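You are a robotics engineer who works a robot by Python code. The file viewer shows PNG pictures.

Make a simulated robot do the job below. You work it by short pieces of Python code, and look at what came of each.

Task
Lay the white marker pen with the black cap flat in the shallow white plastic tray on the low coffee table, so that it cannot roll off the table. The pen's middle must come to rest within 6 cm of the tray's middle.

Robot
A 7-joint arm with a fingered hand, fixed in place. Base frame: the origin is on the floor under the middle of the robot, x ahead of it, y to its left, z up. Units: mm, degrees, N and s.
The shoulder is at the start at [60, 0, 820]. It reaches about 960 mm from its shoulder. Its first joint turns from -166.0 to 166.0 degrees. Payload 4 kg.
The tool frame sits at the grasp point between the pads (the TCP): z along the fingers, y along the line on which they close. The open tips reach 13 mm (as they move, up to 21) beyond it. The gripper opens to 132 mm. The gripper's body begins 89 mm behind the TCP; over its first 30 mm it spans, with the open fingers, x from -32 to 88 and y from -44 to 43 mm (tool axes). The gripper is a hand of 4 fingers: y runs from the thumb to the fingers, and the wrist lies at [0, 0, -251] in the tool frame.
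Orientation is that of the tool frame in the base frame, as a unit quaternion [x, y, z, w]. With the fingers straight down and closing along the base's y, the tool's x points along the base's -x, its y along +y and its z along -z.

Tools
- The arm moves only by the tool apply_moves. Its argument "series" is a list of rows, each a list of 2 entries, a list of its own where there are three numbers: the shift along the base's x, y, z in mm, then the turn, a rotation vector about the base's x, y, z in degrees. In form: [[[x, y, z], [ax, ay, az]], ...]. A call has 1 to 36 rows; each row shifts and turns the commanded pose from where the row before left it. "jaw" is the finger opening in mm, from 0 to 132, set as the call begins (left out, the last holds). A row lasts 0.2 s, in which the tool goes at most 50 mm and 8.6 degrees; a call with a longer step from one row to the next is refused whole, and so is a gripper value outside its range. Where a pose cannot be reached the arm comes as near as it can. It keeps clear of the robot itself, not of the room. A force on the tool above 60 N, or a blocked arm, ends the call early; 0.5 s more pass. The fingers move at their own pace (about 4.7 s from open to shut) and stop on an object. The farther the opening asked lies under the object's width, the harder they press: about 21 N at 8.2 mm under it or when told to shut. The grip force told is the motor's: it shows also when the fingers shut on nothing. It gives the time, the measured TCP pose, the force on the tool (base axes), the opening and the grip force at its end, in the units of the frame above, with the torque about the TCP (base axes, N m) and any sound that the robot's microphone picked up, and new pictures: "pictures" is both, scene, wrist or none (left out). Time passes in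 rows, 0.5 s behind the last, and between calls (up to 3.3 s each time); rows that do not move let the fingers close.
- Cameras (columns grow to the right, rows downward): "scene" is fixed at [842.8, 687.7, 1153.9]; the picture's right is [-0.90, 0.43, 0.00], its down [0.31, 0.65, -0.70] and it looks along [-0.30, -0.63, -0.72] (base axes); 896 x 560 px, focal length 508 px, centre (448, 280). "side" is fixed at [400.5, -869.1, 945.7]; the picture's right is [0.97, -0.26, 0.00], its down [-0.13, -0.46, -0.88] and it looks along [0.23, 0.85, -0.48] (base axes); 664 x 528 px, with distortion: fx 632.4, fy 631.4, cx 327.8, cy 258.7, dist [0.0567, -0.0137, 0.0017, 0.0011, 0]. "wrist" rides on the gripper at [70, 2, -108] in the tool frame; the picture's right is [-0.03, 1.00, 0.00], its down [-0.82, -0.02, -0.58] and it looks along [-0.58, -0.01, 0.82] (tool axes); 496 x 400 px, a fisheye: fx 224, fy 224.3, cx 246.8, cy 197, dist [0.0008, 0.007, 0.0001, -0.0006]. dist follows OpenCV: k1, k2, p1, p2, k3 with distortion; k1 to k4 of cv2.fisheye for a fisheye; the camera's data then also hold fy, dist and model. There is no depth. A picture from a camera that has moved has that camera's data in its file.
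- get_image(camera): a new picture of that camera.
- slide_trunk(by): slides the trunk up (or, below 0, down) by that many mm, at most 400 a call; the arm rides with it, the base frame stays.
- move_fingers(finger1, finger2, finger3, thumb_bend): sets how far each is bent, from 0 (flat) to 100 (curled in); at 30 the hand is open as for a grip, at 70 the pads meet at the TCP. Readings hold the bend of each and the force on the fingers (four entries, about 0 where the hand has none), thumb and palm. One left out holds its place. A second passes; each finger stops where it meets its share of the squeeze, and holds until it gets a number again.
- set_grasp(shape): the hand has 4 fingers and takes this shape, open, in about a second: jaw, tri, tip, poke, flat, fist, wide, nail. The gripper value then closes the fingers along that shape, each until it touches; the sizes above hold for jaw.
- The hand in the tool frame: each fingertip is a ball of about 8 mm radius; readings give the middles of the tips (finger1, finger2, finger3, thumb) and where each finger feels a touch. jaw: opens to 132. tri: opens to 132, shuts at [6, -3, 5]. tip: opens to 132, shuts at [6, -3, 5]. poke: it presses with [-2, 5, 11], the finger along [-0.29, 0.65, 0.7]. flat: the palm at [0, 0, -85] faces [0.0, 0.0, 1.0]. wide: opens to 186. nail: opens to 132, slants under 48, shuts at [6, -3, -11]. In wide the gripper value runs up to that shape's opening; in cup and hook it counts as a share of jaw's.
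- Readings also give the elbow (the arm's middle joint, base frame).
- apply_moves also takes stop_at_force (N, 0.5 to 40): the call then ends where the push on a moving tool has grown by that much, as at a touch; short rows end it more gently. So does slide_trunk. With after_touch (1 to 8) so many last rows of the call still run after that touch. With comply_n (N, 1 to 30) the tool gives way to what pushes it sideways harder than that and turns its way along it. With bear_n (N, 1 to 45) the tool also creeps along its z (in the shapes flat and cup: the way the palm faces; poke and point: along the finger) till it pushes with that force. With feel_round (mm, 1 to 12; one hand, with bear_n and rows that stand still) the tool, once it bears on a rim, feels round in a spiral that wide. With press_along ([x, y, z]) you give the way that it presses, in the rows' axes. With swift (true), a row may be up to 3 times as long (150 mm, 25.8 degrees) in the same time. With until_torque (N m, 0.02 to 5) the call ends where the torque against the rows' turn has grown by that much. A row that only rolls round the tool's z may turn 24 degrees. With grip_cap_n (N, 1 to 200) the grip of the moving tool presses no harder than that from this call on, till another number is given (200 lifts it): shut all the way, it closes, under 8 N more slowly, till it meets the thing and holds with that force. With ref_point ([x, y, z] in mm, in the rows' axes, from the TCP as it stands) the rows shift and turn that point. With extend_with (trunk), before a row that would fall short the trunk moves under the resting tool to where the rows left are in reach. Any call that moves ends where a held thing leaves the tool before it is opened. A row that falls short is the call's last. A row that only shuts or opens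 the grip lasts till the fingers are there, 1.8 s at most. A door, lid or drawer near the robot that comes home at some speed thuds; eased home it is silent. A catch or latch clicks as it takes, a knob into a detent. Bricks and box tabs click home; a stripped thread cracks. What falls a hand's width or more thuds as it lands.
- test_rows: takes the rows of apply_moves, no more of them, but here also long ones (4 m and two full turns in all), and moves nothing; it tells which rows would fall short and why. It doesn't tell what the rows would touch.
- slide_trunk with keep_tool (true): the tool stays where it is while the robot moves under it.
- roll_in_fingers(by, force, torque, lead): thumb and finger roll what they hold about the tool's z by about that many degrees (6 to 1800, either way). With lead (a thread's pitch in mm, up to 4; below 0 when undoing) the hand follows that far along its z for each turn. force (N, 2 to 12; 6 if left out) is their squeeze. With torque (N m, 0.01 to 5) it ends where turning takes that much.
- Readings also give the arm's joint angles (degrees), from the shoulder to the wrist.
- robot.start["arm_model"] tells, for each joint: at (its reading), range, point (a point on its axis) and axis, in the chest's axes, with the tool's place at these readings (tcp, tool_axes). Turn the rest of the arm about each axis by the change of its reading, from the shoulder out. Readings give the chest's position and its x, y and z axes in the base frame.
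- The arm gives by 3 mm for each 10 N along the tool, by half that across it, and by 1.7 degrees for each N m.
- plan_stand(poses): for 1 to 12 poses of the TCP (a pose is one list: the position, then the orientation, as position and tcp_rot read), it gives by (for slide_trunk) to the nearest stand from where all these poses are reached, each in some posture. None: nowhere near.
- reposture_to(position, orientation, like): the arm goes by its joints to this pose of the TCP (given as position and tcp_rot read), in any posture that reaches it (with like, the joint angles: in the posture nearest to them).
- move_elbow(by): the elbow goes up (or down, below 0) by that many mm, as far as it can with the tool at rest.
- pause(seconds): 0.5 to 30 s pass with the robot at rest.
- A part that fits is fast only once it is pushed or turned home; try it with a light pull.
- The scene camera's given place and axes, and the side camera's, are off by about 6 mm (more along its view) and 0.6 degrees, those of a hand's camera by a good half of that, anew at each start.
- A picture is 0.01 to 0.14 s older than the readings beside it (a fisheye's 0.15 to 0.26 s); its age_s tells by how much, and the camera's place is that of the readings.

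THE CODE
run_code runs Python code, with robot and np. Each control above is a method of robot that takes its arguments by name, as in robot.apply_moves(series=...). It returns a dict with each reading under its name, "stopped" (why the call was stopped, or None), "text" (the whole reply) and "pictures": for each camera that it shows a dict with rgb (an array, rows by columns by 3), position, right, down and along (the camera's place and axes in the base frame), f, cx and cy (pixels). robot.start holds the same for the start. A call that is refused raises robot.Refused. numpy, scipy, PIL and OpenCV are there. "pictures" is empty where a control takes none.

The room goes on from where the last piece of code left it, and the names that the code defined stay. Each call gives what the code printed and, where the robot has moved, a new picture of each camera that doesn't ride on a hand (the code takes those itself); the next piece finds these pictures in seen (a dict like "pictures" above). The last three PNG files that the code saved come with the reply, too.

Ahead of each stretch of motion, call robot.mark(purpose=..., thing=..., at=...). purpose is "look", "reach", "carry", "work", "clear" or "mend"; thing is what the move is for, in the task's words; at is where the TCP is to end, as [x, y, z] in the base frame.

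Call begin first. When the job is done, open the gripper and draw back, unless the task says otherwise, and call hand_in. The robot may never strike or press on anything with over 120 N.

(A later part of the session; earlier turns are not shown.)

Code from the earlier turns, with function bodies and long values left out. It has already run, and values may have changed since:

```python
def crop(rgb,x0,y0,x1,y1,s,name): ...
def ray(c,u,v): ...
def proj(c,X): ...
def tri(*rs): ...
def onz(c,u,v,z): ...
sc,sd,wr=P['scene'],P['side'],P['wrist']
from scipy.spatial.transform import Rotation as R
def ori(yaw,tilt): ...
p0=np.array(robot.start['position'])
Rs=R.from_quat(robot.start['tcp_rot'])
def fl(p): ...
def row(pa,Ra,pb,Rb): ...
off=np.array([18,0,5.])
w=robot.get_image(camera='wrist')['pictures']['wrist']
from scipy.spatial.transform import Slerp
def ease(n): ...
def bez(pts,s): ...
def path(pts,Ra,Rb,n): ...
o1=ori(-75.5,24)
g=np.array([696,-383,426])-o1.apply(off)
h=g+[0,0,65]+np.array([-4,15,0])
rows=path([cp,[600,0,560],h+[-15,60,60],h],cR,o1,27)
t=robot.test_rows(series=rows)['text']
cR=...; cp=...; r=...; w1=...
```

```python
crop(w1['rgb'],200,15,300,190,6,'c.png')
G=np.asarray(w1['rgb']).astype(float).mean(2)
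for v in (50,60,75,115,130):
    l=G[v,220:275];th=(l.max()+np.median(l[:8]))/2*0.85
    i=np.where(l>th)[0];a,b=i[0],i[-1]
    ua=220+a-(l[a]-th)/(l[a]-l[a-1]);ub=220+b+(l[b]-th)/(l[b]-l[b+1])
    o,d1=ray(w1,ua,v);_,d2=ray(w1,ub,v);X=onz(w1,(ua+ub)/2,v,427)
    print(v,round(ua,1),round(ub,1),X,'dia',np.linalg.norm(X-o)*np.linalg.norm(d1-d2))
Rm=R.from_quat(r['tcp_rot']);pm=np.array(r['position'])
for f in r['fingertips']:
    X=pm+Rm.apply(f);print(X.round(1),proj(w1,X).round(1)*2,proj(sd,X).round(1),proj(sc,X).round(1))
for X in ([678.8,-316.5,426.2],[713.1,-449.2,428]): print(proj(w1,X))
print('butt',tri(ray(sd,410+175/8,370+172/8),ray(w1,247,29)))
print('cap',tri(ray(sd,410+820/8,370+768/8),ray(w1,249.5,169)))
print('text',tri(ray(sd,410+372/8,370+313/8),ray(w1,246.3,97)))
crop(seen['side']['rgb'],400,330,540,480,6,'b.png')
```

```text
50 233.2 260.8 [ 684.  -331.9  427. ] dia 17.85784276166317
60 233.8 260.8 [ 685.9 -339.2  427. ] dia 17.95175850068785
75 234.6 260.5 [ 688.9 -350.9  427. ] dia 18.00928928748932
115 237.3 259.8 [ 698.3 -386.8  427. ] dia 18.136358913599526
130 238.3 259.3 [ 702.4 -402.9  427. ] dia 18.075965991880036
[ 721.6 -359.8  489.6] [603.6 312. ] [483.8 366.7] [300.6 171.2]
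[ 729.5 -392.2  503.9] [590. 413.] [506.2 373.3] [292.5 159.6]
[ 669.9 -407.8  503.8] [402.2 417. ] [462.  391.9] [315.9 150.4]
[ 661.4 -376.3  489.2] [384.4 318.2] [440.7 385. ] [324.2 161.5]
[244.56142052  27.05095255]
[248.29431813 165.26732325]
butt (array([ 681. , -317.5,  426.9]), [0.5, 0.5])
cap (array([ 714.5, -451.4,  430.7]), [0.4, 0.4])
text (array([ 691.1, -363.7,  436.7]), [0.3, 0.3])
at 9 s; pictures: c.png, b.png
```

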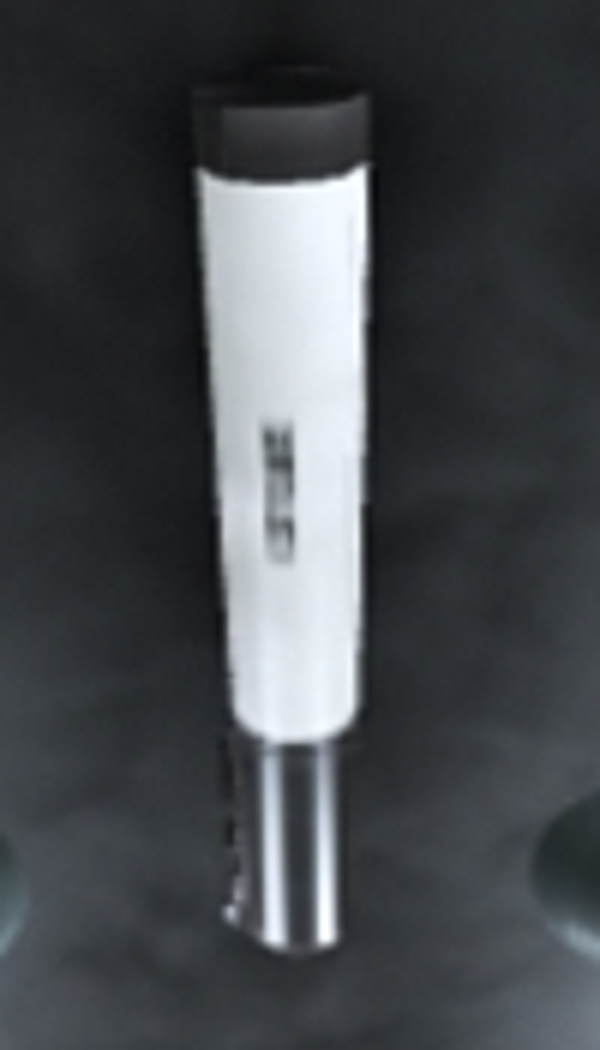

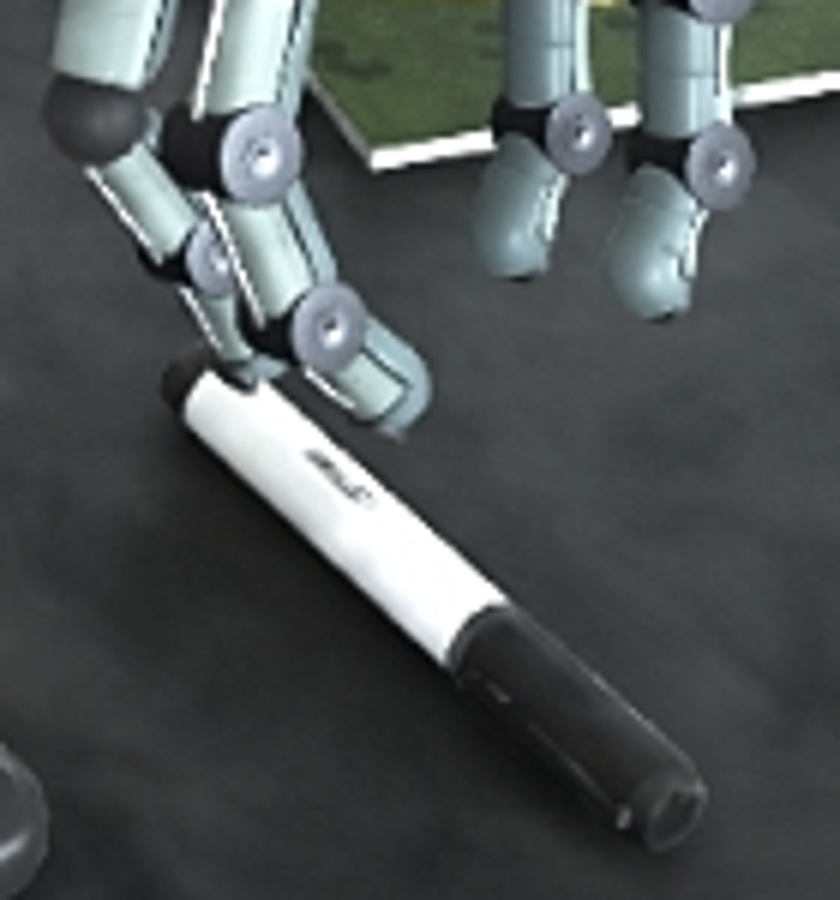

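```python
ax=np.array([np.cos(np.radians(-75.5)),np.sin(np.radians(-75.5)),0])
def pinch(r):
    f=np.array(r['fingertips']);return np.array(r['position'])+R.from_quat(r['tcp_rot']).apply((f[0]+f[3])/2)
tgt=np.array([697.7,-384.5,437])+3*ax
d=tgt-pinch(r);print(d)
robot.mark(purpose='reach',thing='white marker pen with the black cap',at=fl(np.array(r['position'])+d+[0,0,-9]))
rows=path([cp,cp+[d[0],d[1],d[2]*0.5],cp+d],cR,cR,6)
r=robot.apply_moves(series=rows,jaw=34);print(pinch(r),r['ft_force'],r['stopped'])
r=robot.apply_moves(series=[[[0,0,-1.5],[0,0,0]]]*10,stop_at_force=2.0);print(r['text']);print(pinch(r))
w2=robot.get_image(camera='wrist')['pictures']['wrist']
crop(w2['rgb'],0,0,496,400,2,'c.png')
crop(robot.get_image(camera='side')['pictures']['side']['rgb'],400,350,540,490,6,'b.png')
```

```text
[  6.96131544 -19.35149533 -52.38280678]
[ 699.15217339 -385.8473857   438.30416929] [-1.3, -0.1, -0.3] None
clock: 12.8
position: [703.3, -400.1, 442.3]
tcp_rot: [0.599, 0.774, -0.126, 0.164]
ft_force: [-0.2, 0.5, 0.3]
torque: [0.01, 0.01, 0.03]
gripper_width: 34.3
grasp_force: 0.0
shape: tip
bend: [60.0, 60.0, 60.0, 59.0]
finger forces: [0.4, 0.0, 0.0, 0.1, 0.2, 0.0]
fingertips: [[18.2, 25.3, 4.9], [-18.4, 24.4, 5.0], [-17.9, -25.2, 4.2], [18.5, -24.8, 5.1]]
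touch: [[22.8, 23.6, 15.1], -, -, -]
joint angles: [19.5, 78.5, -22.5, 36.7, 3.8, 51.0, -37.9]
elbow: [402.1, -139.8, 759.7]
joints allow a turn about the tool's z of: [220.0, -150.0]
trunk travel left (down, up): [-165.0, 425.0]
chest position: [0.5, 0.2, 726.9]
chest axes: [[1.0, 0.0, -0.0002], [0.0, 1.0, 0.0], [0.0002, 0.0, 1.0]]
stopped in row 7: the force on the tool changed by as much as was asked; the commanded pose now lies on the row's line, as far along as the tool got
[ 699.85217339 -385.7473857   430.30416929]
at 13 s; pictures: scene, side, c.png, b.png
```

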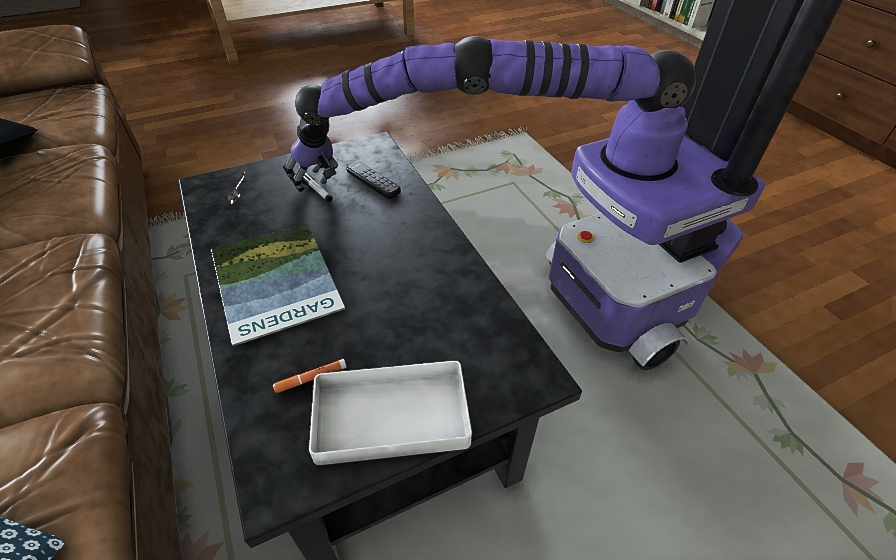

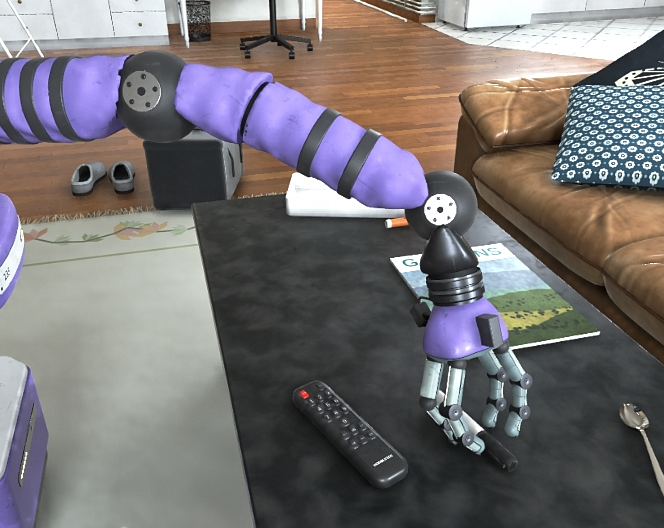

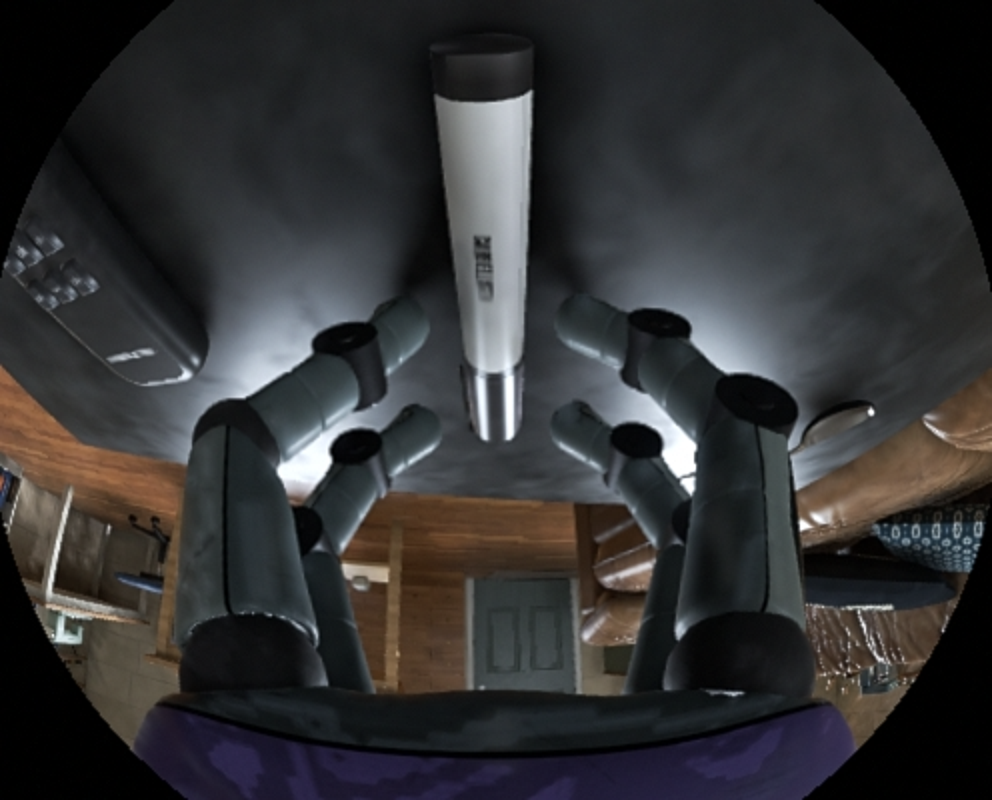

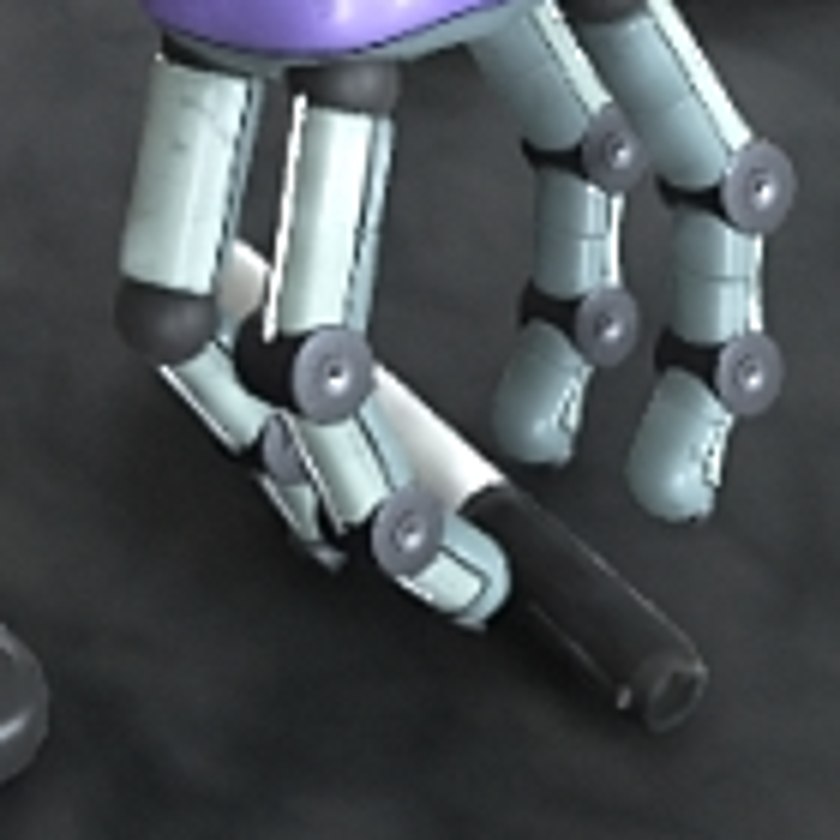

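```python
Z=[[0,0,0],[0,0,0]]
r=robot.apply_moves(series=[Z]*3,jaw=12,grip_cap_n=12);print(r['text']);print(pinch(r))
rg=r
w3=robot.get_image(camera='wrist')['pictures']['wrist']
crop(w3['rgb'],0,0,496,400,2,'c.png')
crop(robot.get_image(camera='side')['pictures']['side']['rgb'],400,350,540,490,6,'b.png')
```

```text
clock: 14.1
position: [703.3, -400.0, 442.5]
tcp_rot: [0.598, 0.774, -0.126, 0.164]
ft_force: [-0.9, -0.4, 0.8]
mean force: [-0.27, -0.13, 0.61]
torque: [0.0, 0.01, 0.06]
gripper_width: 15.2
grasp_force: 7.0
shape: tip
bend: [67.0, 71.0, 71.0, 65.0]
finger forces: [5.7, 0.1, 0.1, 0.1, 5.8, 0.0]
fingertips: [[17.5, 13.5, 4.0], [-17.6, 7.0, 2.5], [-17.6, -7.5, 1.6], [17.5, -15.3, 4.1]]
touch: [[18.7, 6.5, 5.0], -, -, [18.8, -8.6, 6.1]]
joint angles: [19.5, 78.5, -22.5, 36.7, 3.8, 51.0, -37.9]
elbow: [402.1, -139.8, 759.7]
joints allow a turn about the tool's z of: [220.0, -150.0]
trunk travel left (down, up): [-165.0, 425.0]
chest position: [0.5, 0.2, 726.9]
chest axes: [[1.0, 0.0, -0.0002], [0.0, 1.0, 0.0], [0.0002, 0.0, 1.0]]
[ 698.81216467 -386.32749787  431.71183429]
at 14 s; pictures: scene, side, c.png, b.png
```

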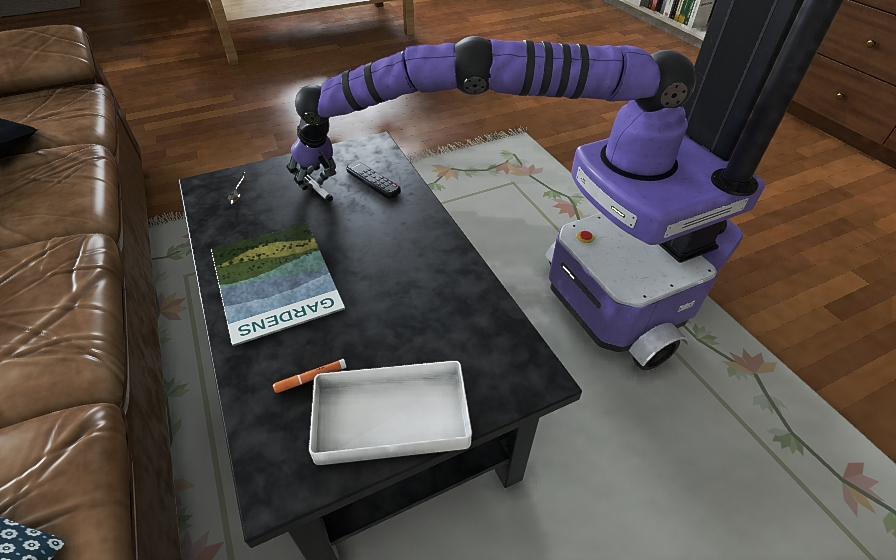

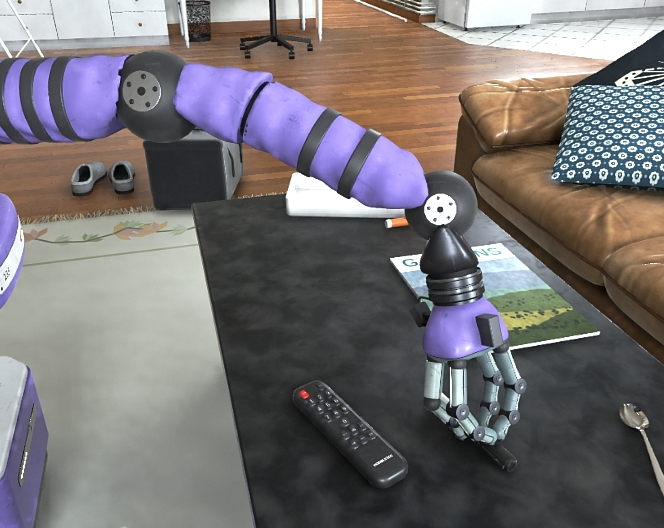

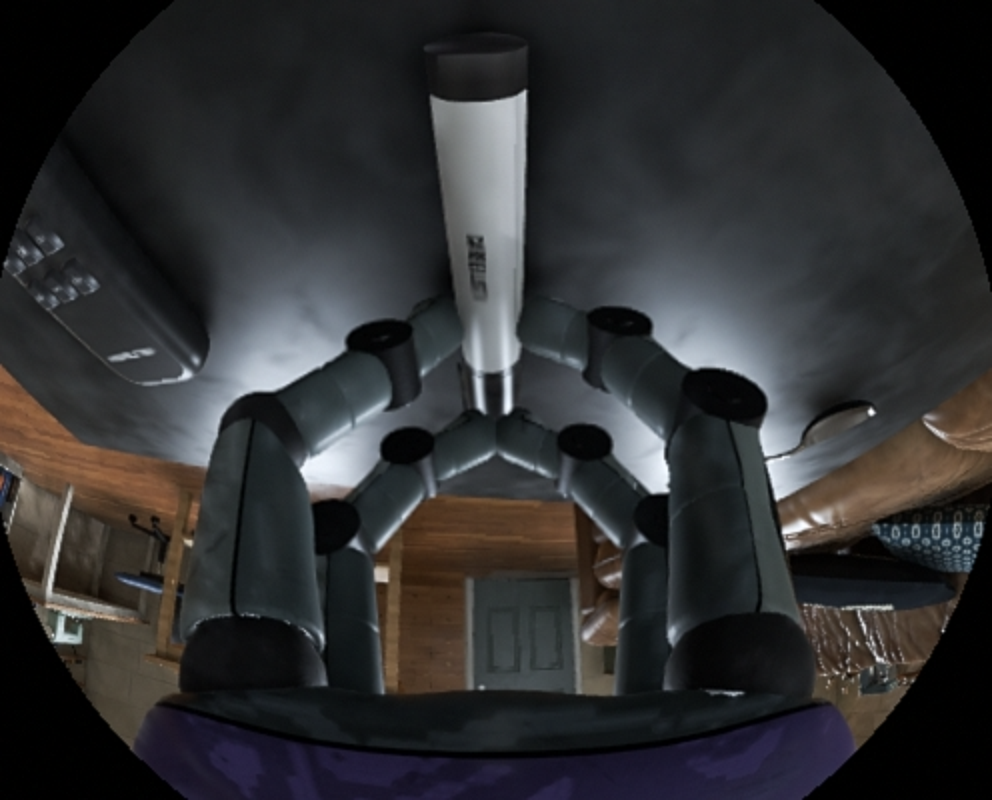

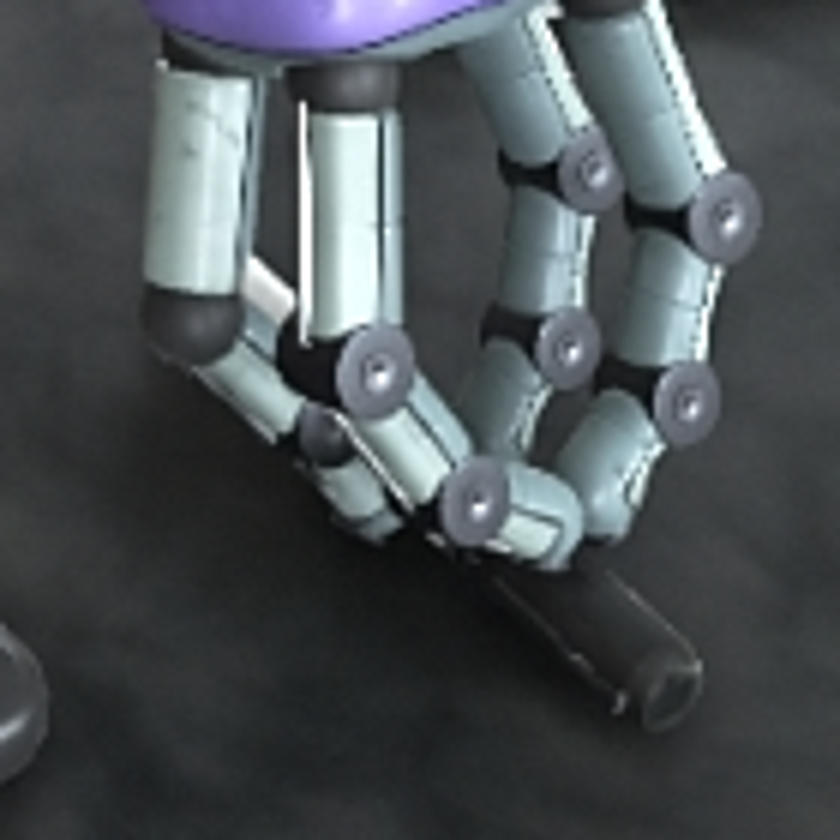

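```python
o2=ori(-18,24)
place=np.array([750,277,433])-o2.apply(off)
robot.mark(purpose='carry',thing='white marker pen with the black cap',at=fl(place))
r=robot.apply_moves(series=[[[0,0,z],[0,0,0]] for z in (3,6,8,8,8,6)]);print(r['text']);print(pinch(r))
w4=robot.get_image(camera='wrist')['pictures']['wrist']
crop(w4['rgb'],0,0,496,400,2,'c.png')
crop(robot.get_image(camera='side')['pictures']['side']['rgb'],400,330,540,470,6,'b.png')
```

```text
clock: 15.8
position: [702.5, -400.8, 480.6]
tcp_rot: [0.598, 0.774, -0.126, 0.165]
ft_force: [0.3, -0.6, -0.4]
torque: [-0.03, -0.01, 0.01]
gripper_width: 13.7
grasp_force: 4.4
shape: tip
bend: [67.0, 71.0, 71.0, 65.0]
finger forces: [3.1, 0.1, 0.0, 0.0, 2.9, 0.1]
fingertips: [[18.1, 13.6, 3.8], [-17.6, 8.8, 2.9], [-17.5, -8.5, 2.7], [17.7, -14.9, 5.3]]
touch: [[19.4, 8.1, 5.1], -, -, [19.3, -9.5, 6.3]]
joint angles: [19.3, 74.6, -22.4, 38.1, 3.4, 53.2, -38.9]
elbow: [400.9, -135.9, 784.9]
joints allow a turn about the tool's z of: [220.0, -140.0]
trunk travel left (down, up): [-165.0, 425.0]
chest position: [0.6, 0.2, 726.9]
chest axes: [[1.0, 0.0, -0.0003], [0.0, 1.0, 0.0], [0.0003, 0.0, 1.0]]
[ 698.22762225 -386.92083991  469.16974612]
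at 16 s; pictures: scene, side, c.png, b.png
```

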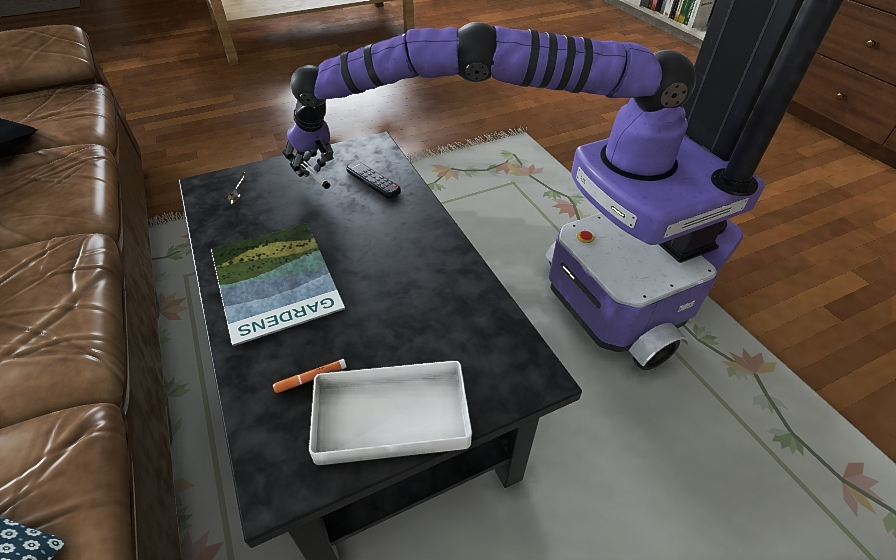

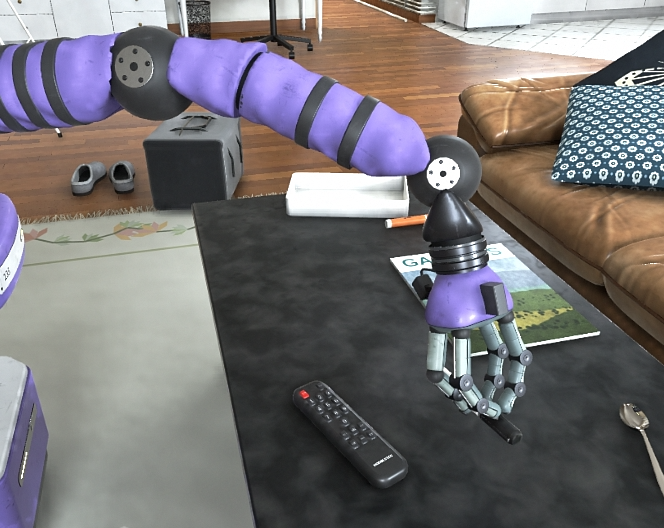

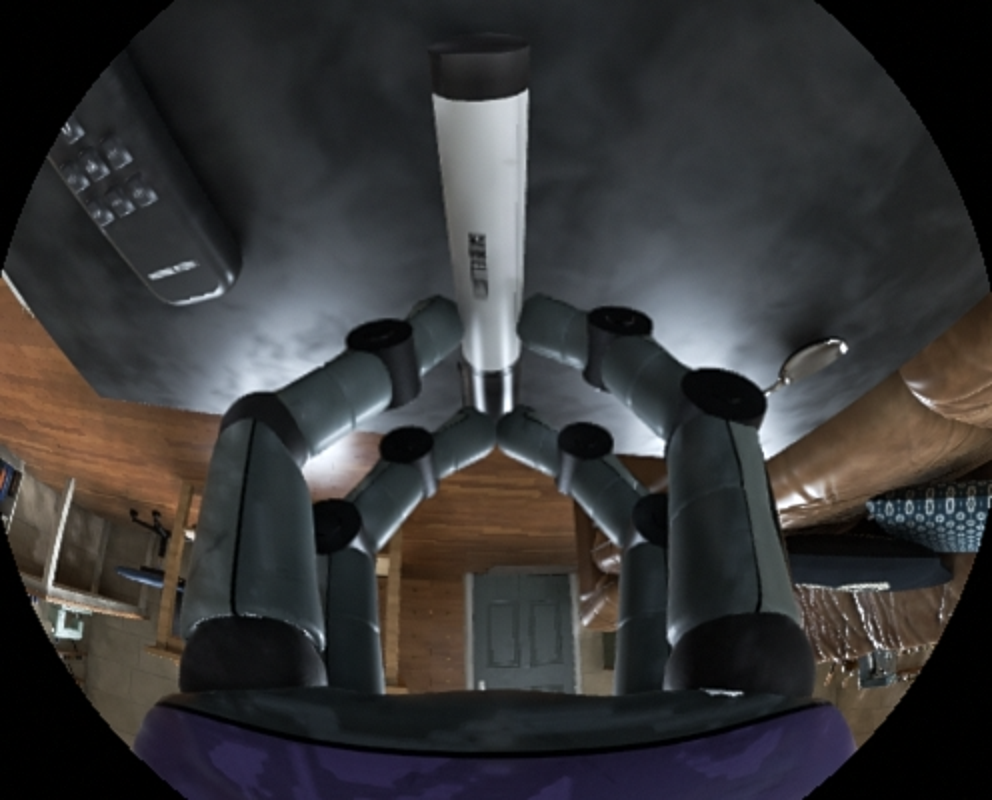

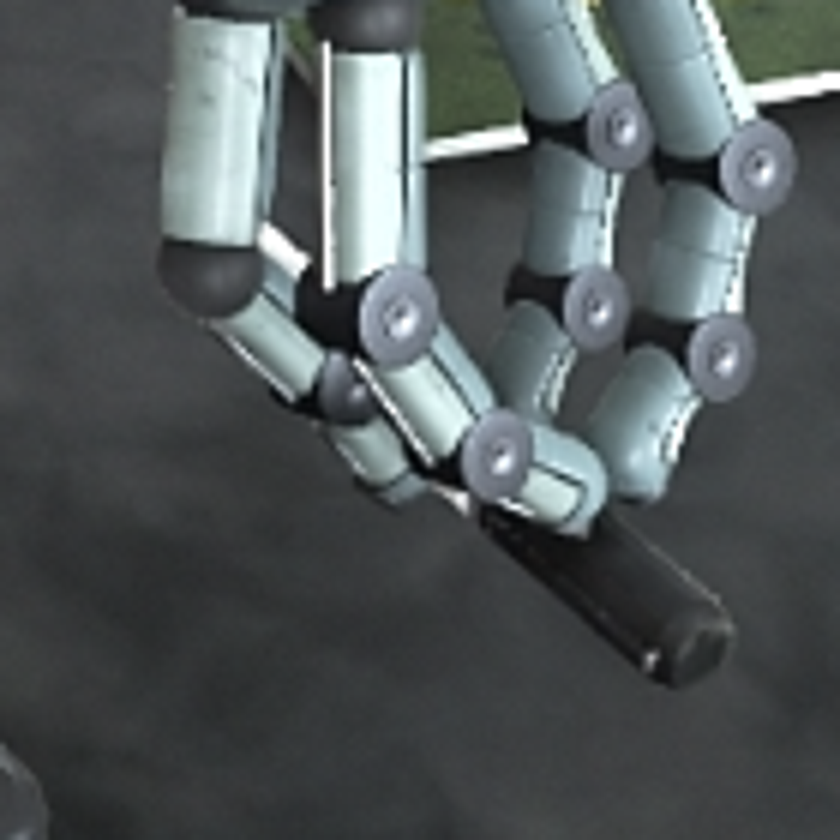

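```python
cp=np.array(r['position'])
h2=place+[0,0,58]
rows=path([cp,cp+[0,60,70],h2+[-8,-110,65],h2],o1,o2,28)
pts=cp+np.cumsum([x[0] for x in rows],axis=0);print(pts[::3].round(),max(np.linalg.norm(x[0]) for x in rows))
t=robot.test_rows(series=rows+[[[0,0,-62],[0,0,0]]])['text'];print(t)
if t.startswith('every'):
    r=robot.apply_moves(series=rows);print(r['text']);print(pinch(r))
    w5=robot.get_image(camera='wrist')['pictures']['wrist']
    crop(w5['rgb'],0,0,496,400,2,'c.png')
```

```text
[[ 703. -399.  482.]
 [ 704. -369.  501.]
 [ 710. -302.  520.]
 [ 718. -210.  534.]
 [ 728. -103.  542.]
 [ 739.    7.  543.]
 [ 749.  110.  538.]
 [ 757.  195.  527.]
 [ 762.  253.  512.]
 [ 764.  273.  503.]] 36.97686160601266
every row is in reach
fingertips at the last pose, as now bent (base frame): [[754.0, 290.0, 430.0], [783.0, 274.0, 446.0], [778.0, 259.0, 446.0], [745.0, 262.0, 429.0]]
clock: 18.0
position: [713.0, -256.4, 528.9]
tcp_rot: [0.509, 0.835, -0.108, 0.177]
ft_force: [-0.4, -0.8, 0.2]
torque: [-0.03, 0.01, 0.04]
gripper_width: 11.3
grasp_force: 0.1
shape: tip
bend: [66.0, 67.0, 67.0, 67.0]
finger forces: [0.0, 0.0, 0.0, 0.1, 0.0, 0.1]
fingertips: [[17.8, 14.0, 5.2], [-18.1, 13.6, 4.8], [-18.0, -14.3, 5.7], [17.6, -14.2, 5.5]]
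joint angles: [4.8, 58.0, -20.9, 65.3, -0.5, 42.2, -40.6]
elbow: [389.4, -40.2, 887.8]
joints allow a turn about the tool's z of: [240.0, -160.0]
trunk travel left (down, up): [-165.0, 425.0]
chest position: [0.6, 0.2, 726.9]
chest axes: [[1.0, 0.0, -0.0002], [0.0, 1.0, 0.0], [0.0002, 0.0, 1.0]]
stopped in row 9: the held thing left the tool; the commanded pose is now the measured one
[ 706.49274001 -243.99718303  516.82737814]
at 18 s; pictures: scene, side, c.png
```

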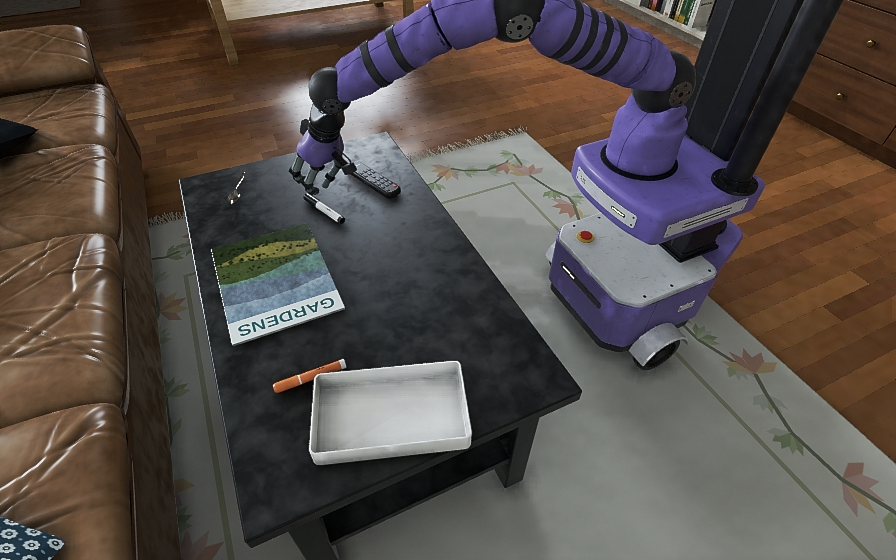

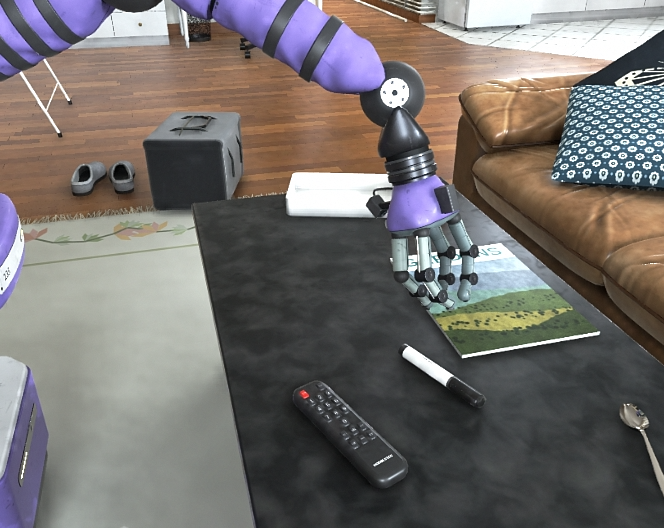

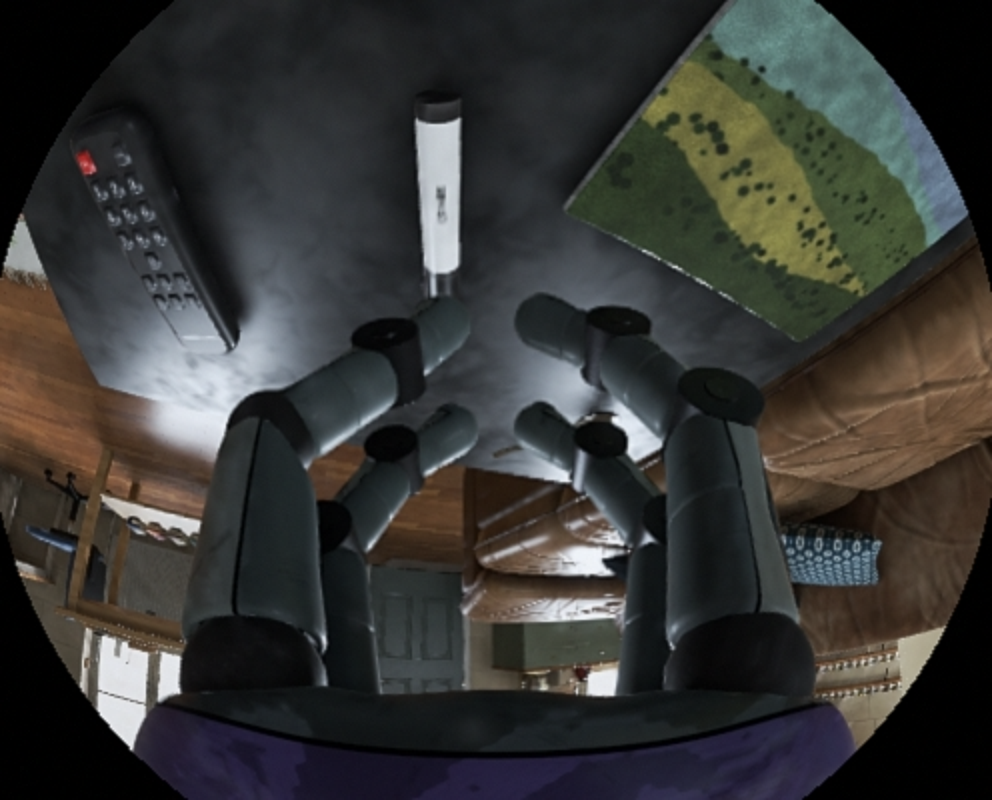

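```python
w5=robot.get_image(camera='wrist')['pictures']['wrist']
s5=robot.get_image(camera='side')['pictures']['side']
crop(w5['rgb'],180,35,260,165,7,'c.png')
crop(s5['rgb'],385,330,505,420,8,'b.png')
def scan(w,vs,u0,u1,z):
    G=np.asarray(w['rgb']).astype(float).mean(2);out=[]
    for v in vs:
        l=G[v,u0:u1];th=(l.max()+np.median(l[:5]))/2*0.9
        i=np.where(l>th)[0];a,b=i[0],i[-1]
        ua=u0+a-(l[a]-th)/(l[a]-l[a-1]);ub=u0+b+(l[b]-th)/(l[b]-l[b+1])
        o,d1=ray(w,ua,v);_,d2=ray(w,ub,v);X=onz(w,(ua+ub)/2,v,z);out.append(X)
        print(v,round(ua,1),round(ub,1),X,'dia',np.linalg.norm(X-o)*np.linalg.norm(d1-d2))
    e=out[-1]-out[0];print('yaw',np.degrees(np.arctan2(e[1],e[0])))
scan(w5,(66,75,85,120,130),195,245,428.5)
for nm,w in (('w2',w2),('w3',w3)):
    print(nm);scan(w,(58,80,105),205,280,428.5)
print('w4');scan(w4,(58,80,105),205,280,428.5+38.1)
```

```text
66 207.5 229.6 [ 683.3 -242.3  428.5] dia 17.63346566140015
75 208.3 229.6 [ 686.7 -250.2  428.5] dia 17.538623974335646
85 208.6 229.6 [ 690.6 -259.4  428.5] dia 17.808002055145966
120 210.7 229.0 [ 705.6 -296.4  428.5] dia 17.744176639846902
130 211.3 229.3 [ 710.8 -308.6  428.5] dia 18.168013227319847
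yaw -67.47224050179116
w2
58 221.1 265.3 [ 684.4 -333.   428.5] dia 16.926323606279535
80 224.5 264.7 [ 687.1 -342.9  428.5] dia 16.486715051092176
105 226.0 263.6 [ 690.2 -355.7  428.5] dia 16.842330254459362
yaw -75.66719717464773
w3
58 216.2 262.8 [ 682.9 -333.4  428.5] dia 17.89584486665875
80 219.8 262.6 [ 685.8 -343.3  428.5] dia 17.57298457365974
105 226.6 261.9 [ 690.  -355.9  428.5] dia 15.879770309292041
yaw -72.48661962428791
w4
58 217.5 263.5 [ 683.5 -333.8  466.6] dia 17.991996875552534
80 219.8 262.8 [ 686.1 -344.   466.6] dia 18.02733923947325
105 228.0 262.1 [ 690.6 -356.8  466.6] dia 15.641897748872225
yaw -72.84477033136532
at 18 s; pictures: c.png, b.png
```

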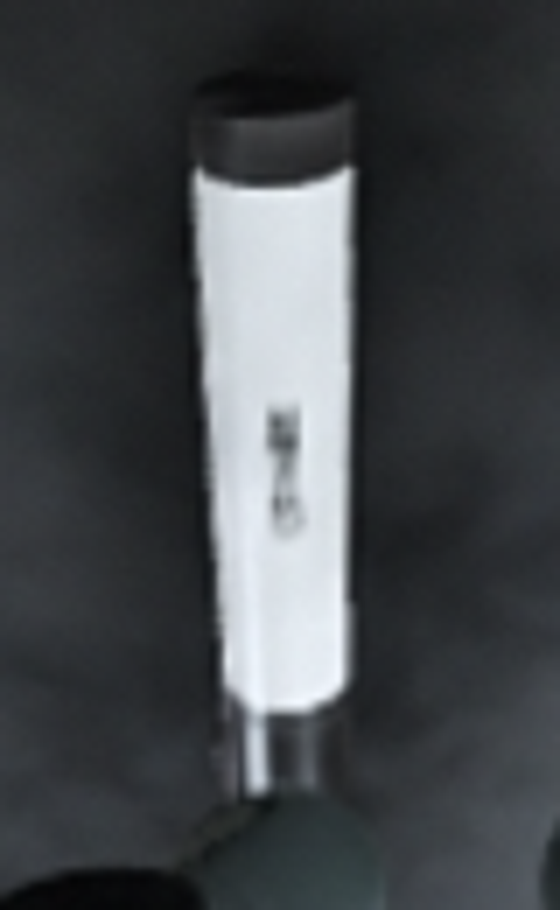

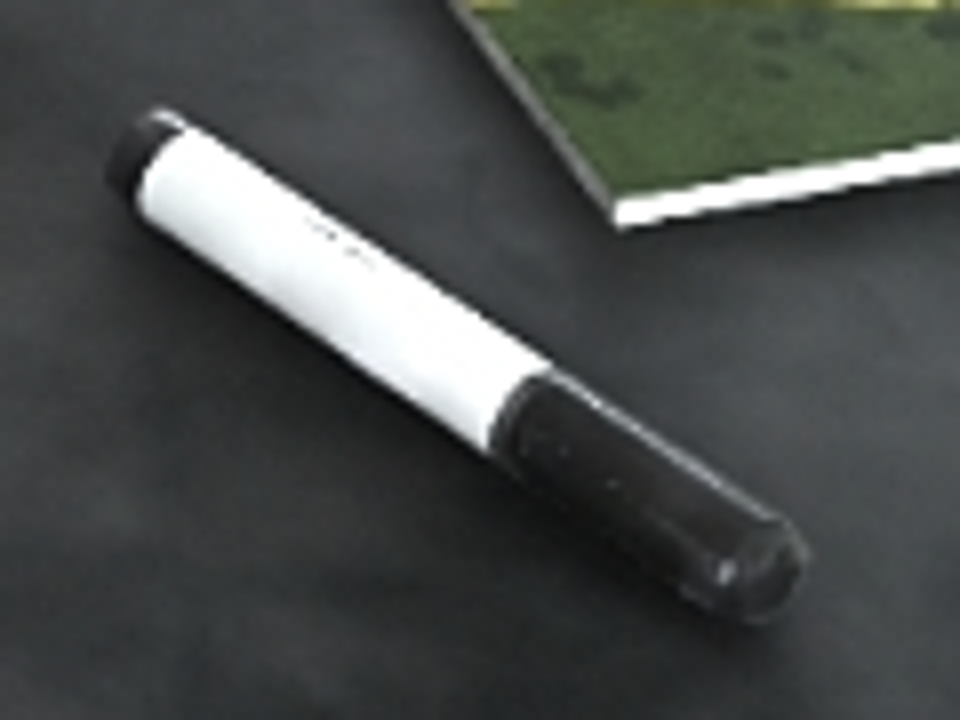

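```python
yaw=-67.5
ax=np.array([np.cos(np.radians(yaw)),np.sin(np.radians(yaw)),0])
butt=onz(w5,219,49.5,428.5);mid=butt+69*ax
print(butt,mid,onz(sd,385+142/8,330+150/8,428),onz(sd,385+773/8,330+577/8,429))
o3=ori(yaw,0)
h3=mid-4*ax;h3[2]=458
cp=np.array(r['position']);cR=R.from_quat(r['tcp_rot'])
rows=path([cp,np.r_[h3[:2],505],h3],cR,o3,18)
t=robot.test_rows(series=rows+[[[0,0,-40],[0,0,0]]])['text'];print(t)
if t.startswith('every'):
    robot.mark(purpose='mend',thing='white marker pen with the black cap',at=fl(np.r_[h3[:2],425]))
    r=robot.set_grasp(shape='nail');print(r['gripper_width'])
    r=robot.apply_moves(series=rows,jaw=30);print(r['text'])
    w6=robot.get_image(camera='wrist')['pictures']['wrist']
    crop(w6['rgb'],0,0,496,400,2,'c.png')
    crop(robot.get_image(camera='side')['pictures']['side']['rgb'],370,280,510,420,6,'b.png')
```

```text
[ 678.1 -228.4  428.5] [ 704.50515683 -292.14768774  428.5       ] [ 677.6 -228.7  428. ] [ 730.  -352.4  429. ]
every row is in reach
fingertips at the last pose, as now bent (base frame): [[710.0, -267.0, 413.0], [724.0, -300.0, 413.0], [698.0, -311.0, 413.0], [684.0, -278.0, 413.0]]
124.7
clock: 23.3
position: [703.3, -288.7, 457.3]
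tcp_rot: [0.555, 0.832, 0.001, 0.001]
ft_force: [0.0, 0.1, 1.1]
torque: [0.01, 0.01, 0.02]
gripper_width: 29.6
grasp_force: 0.0
shape: nail
bend: [66.0, 66.0, 66.0, 50.0]
finger forces: [0.1, 0.0, 0.1, 0.0, 0.1, 0.0]
fingertips: [[18.0, 23.4, -10.7], [-17.7, 22.9, -10.9], [-17.5, -23.0, -11.3], [18.2, -22.8, -11.4]]
joint angles: [23.3, 84.9, -8.0, 13.7, 8.2, 81.5, -48.0]
elbow: [403.2, -151.8, 713.1]
joints allow a turn about the tool's z of: [0.0, 0.0]
trunk travel left (down, up): [-165.0, 425.0]
chest position: [-0.7, -0.0, 725.3]
chest axes: [[1.0, 0.0, -0.0002], [0.0, 1.0, 0.0], [0.0002, 0.0, 1.0]]
at 23 s; pictures: scene, side, c.png, b.png
```

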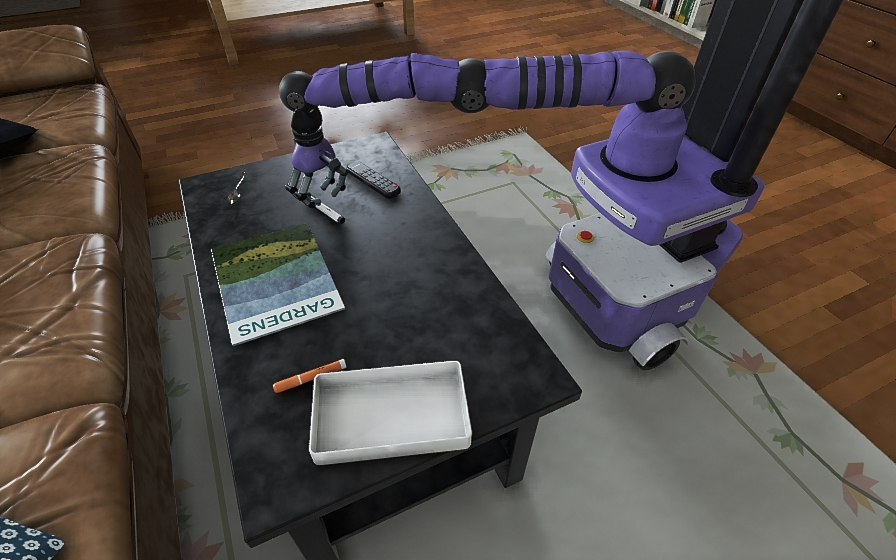

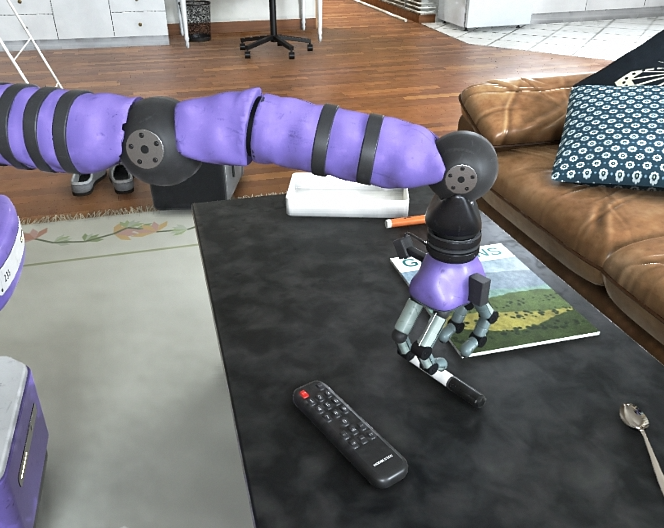

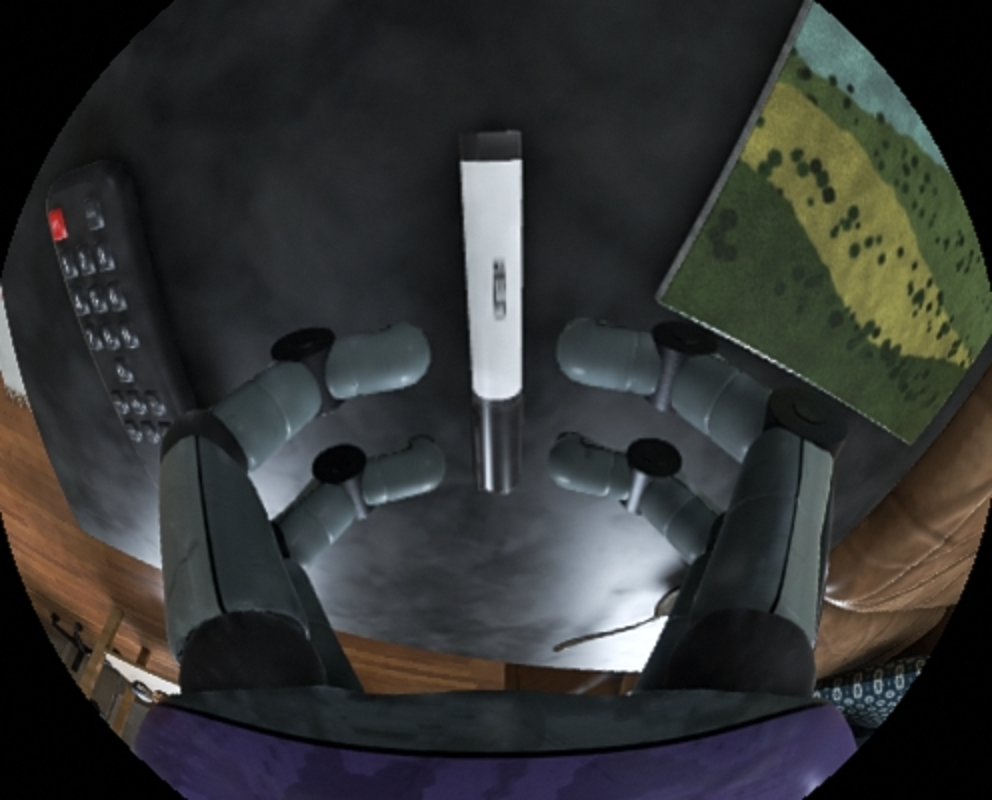

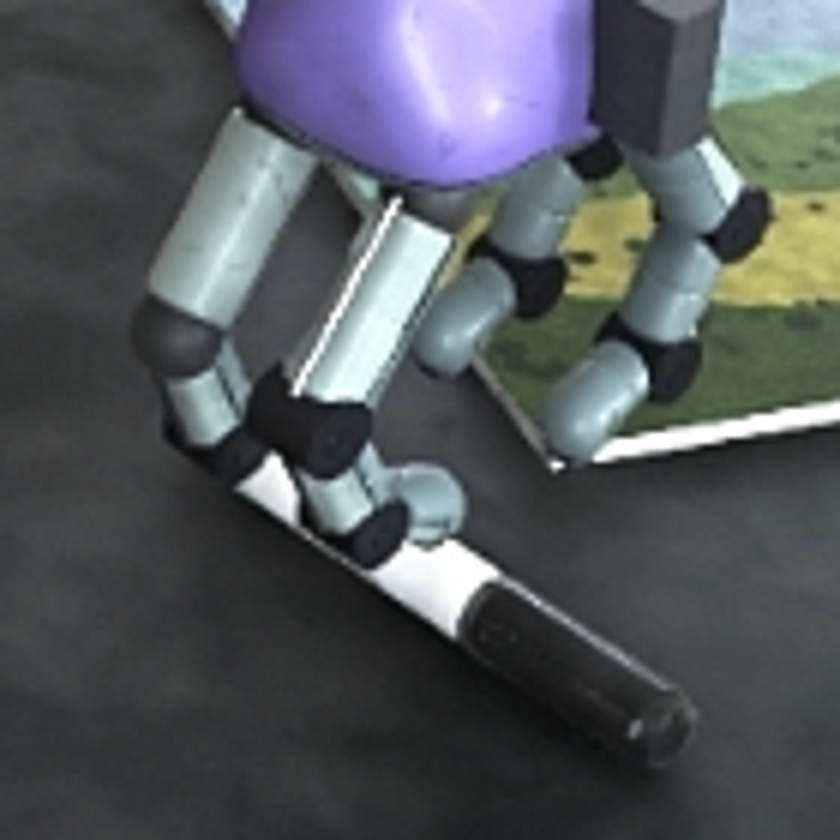

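```python
scan(w6,(88,100,120,170,188),215,280,428.5)
print(robot.test_rows(series=[[[0,0,-46],[0,0,0]]])['text'])
r=robot.apply_moves(series=[[[0,0,z],[0,0,0]] for z in (-4,-5,-5,-5,-5,-5,-3)+(-1.5,)*9],stop_at_force=3);print(r['text'])
w7=robot.get_image(camera='wrist')['pictures']['wrist']
crop(w7['rgb'],0,0,496,400,2,'c.png')
crop(robot.get_image(camera='side')['pictures']['side']['rgb'],370,280,510,420,6,'b.png')
```

```text
88 230.4 260.4 [ 681.7 -240.3  428.5] dia 17.75431956521959
100 230.7 260.3 [ 684.5 -247.3  428.5] dia 17.809533468755852
120 232.2 260.4 [ 689.5 -259.1  428.5] dia 17.555268411982823
170 234.8 260.5 [ 703.4 -292.1  428.5] dia 17.79668524484958
188 235.7 260.5 [ 709.1 -305.8  428.5] dia 18.064534088738586
yaw -67.29943682431647
would fall short: row 1 (row 1: the arm is stretched; short by 12.0 mm and 0.0 degrees; the last pose is in reach with the trunk moved by -50.0 mm; with extend_with the robot looks for a place from which the rows are in reach)
fingertips at the last pose, as now bent (base frame): [[719.0, -264.0, 423.0], [732.0, -297.0, 423.0], [690.0, -314.0, 423.0], [676.0, -281.0, 423.0]]
clock: 26.9
position: [700.7, -286.9, 417.4]
tcp_rot: [0.554, 0.833, 0.001, 0.001]
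ft_force: [-0.7, -0.3, -0.3]
torque: [-0.03, -0.02, 0.03]
gripper_width: 29.6
grasp_force: 0.0
shape: nail
bend: [66.0, 66.0, 66.0, 50.0]
finger forces: [0.1, 0.5, 0.1, 0.1, 0.1, 0.0]
fingertips: [[18.0, 23.4, -10.7], [-17.7, 22.9, -10.9], [-17.5, -23.0, -11.3], [18.2, -22.8, -11.4]]
touch: [-, [-18.1, 18.7, -2.9], -, -]
joint angles: [23.7, 85.7, -3.5, 16.3, 3.7, 77.9, -47.5]
elbow: [397.1, -150.3, 696.0]
joints allow a turn about the tool's z of: [220.0, -130.0]
trunk travel left (down, up): [-149.0, 441.0]
chest position: [0.8, 0.4, 710.1]
chest axes: [[1.0, 0.0, -0.0002], [0.0, 1.0, 0.0], [0.0002, 0.0, 1.0]]
stopped in row 16: the force on the tool changed by as much as was asked; the commanded pose now lies on the row's line, as far along as the tool got
at 27 s; pictures: scene, side, c.png, b.png
```

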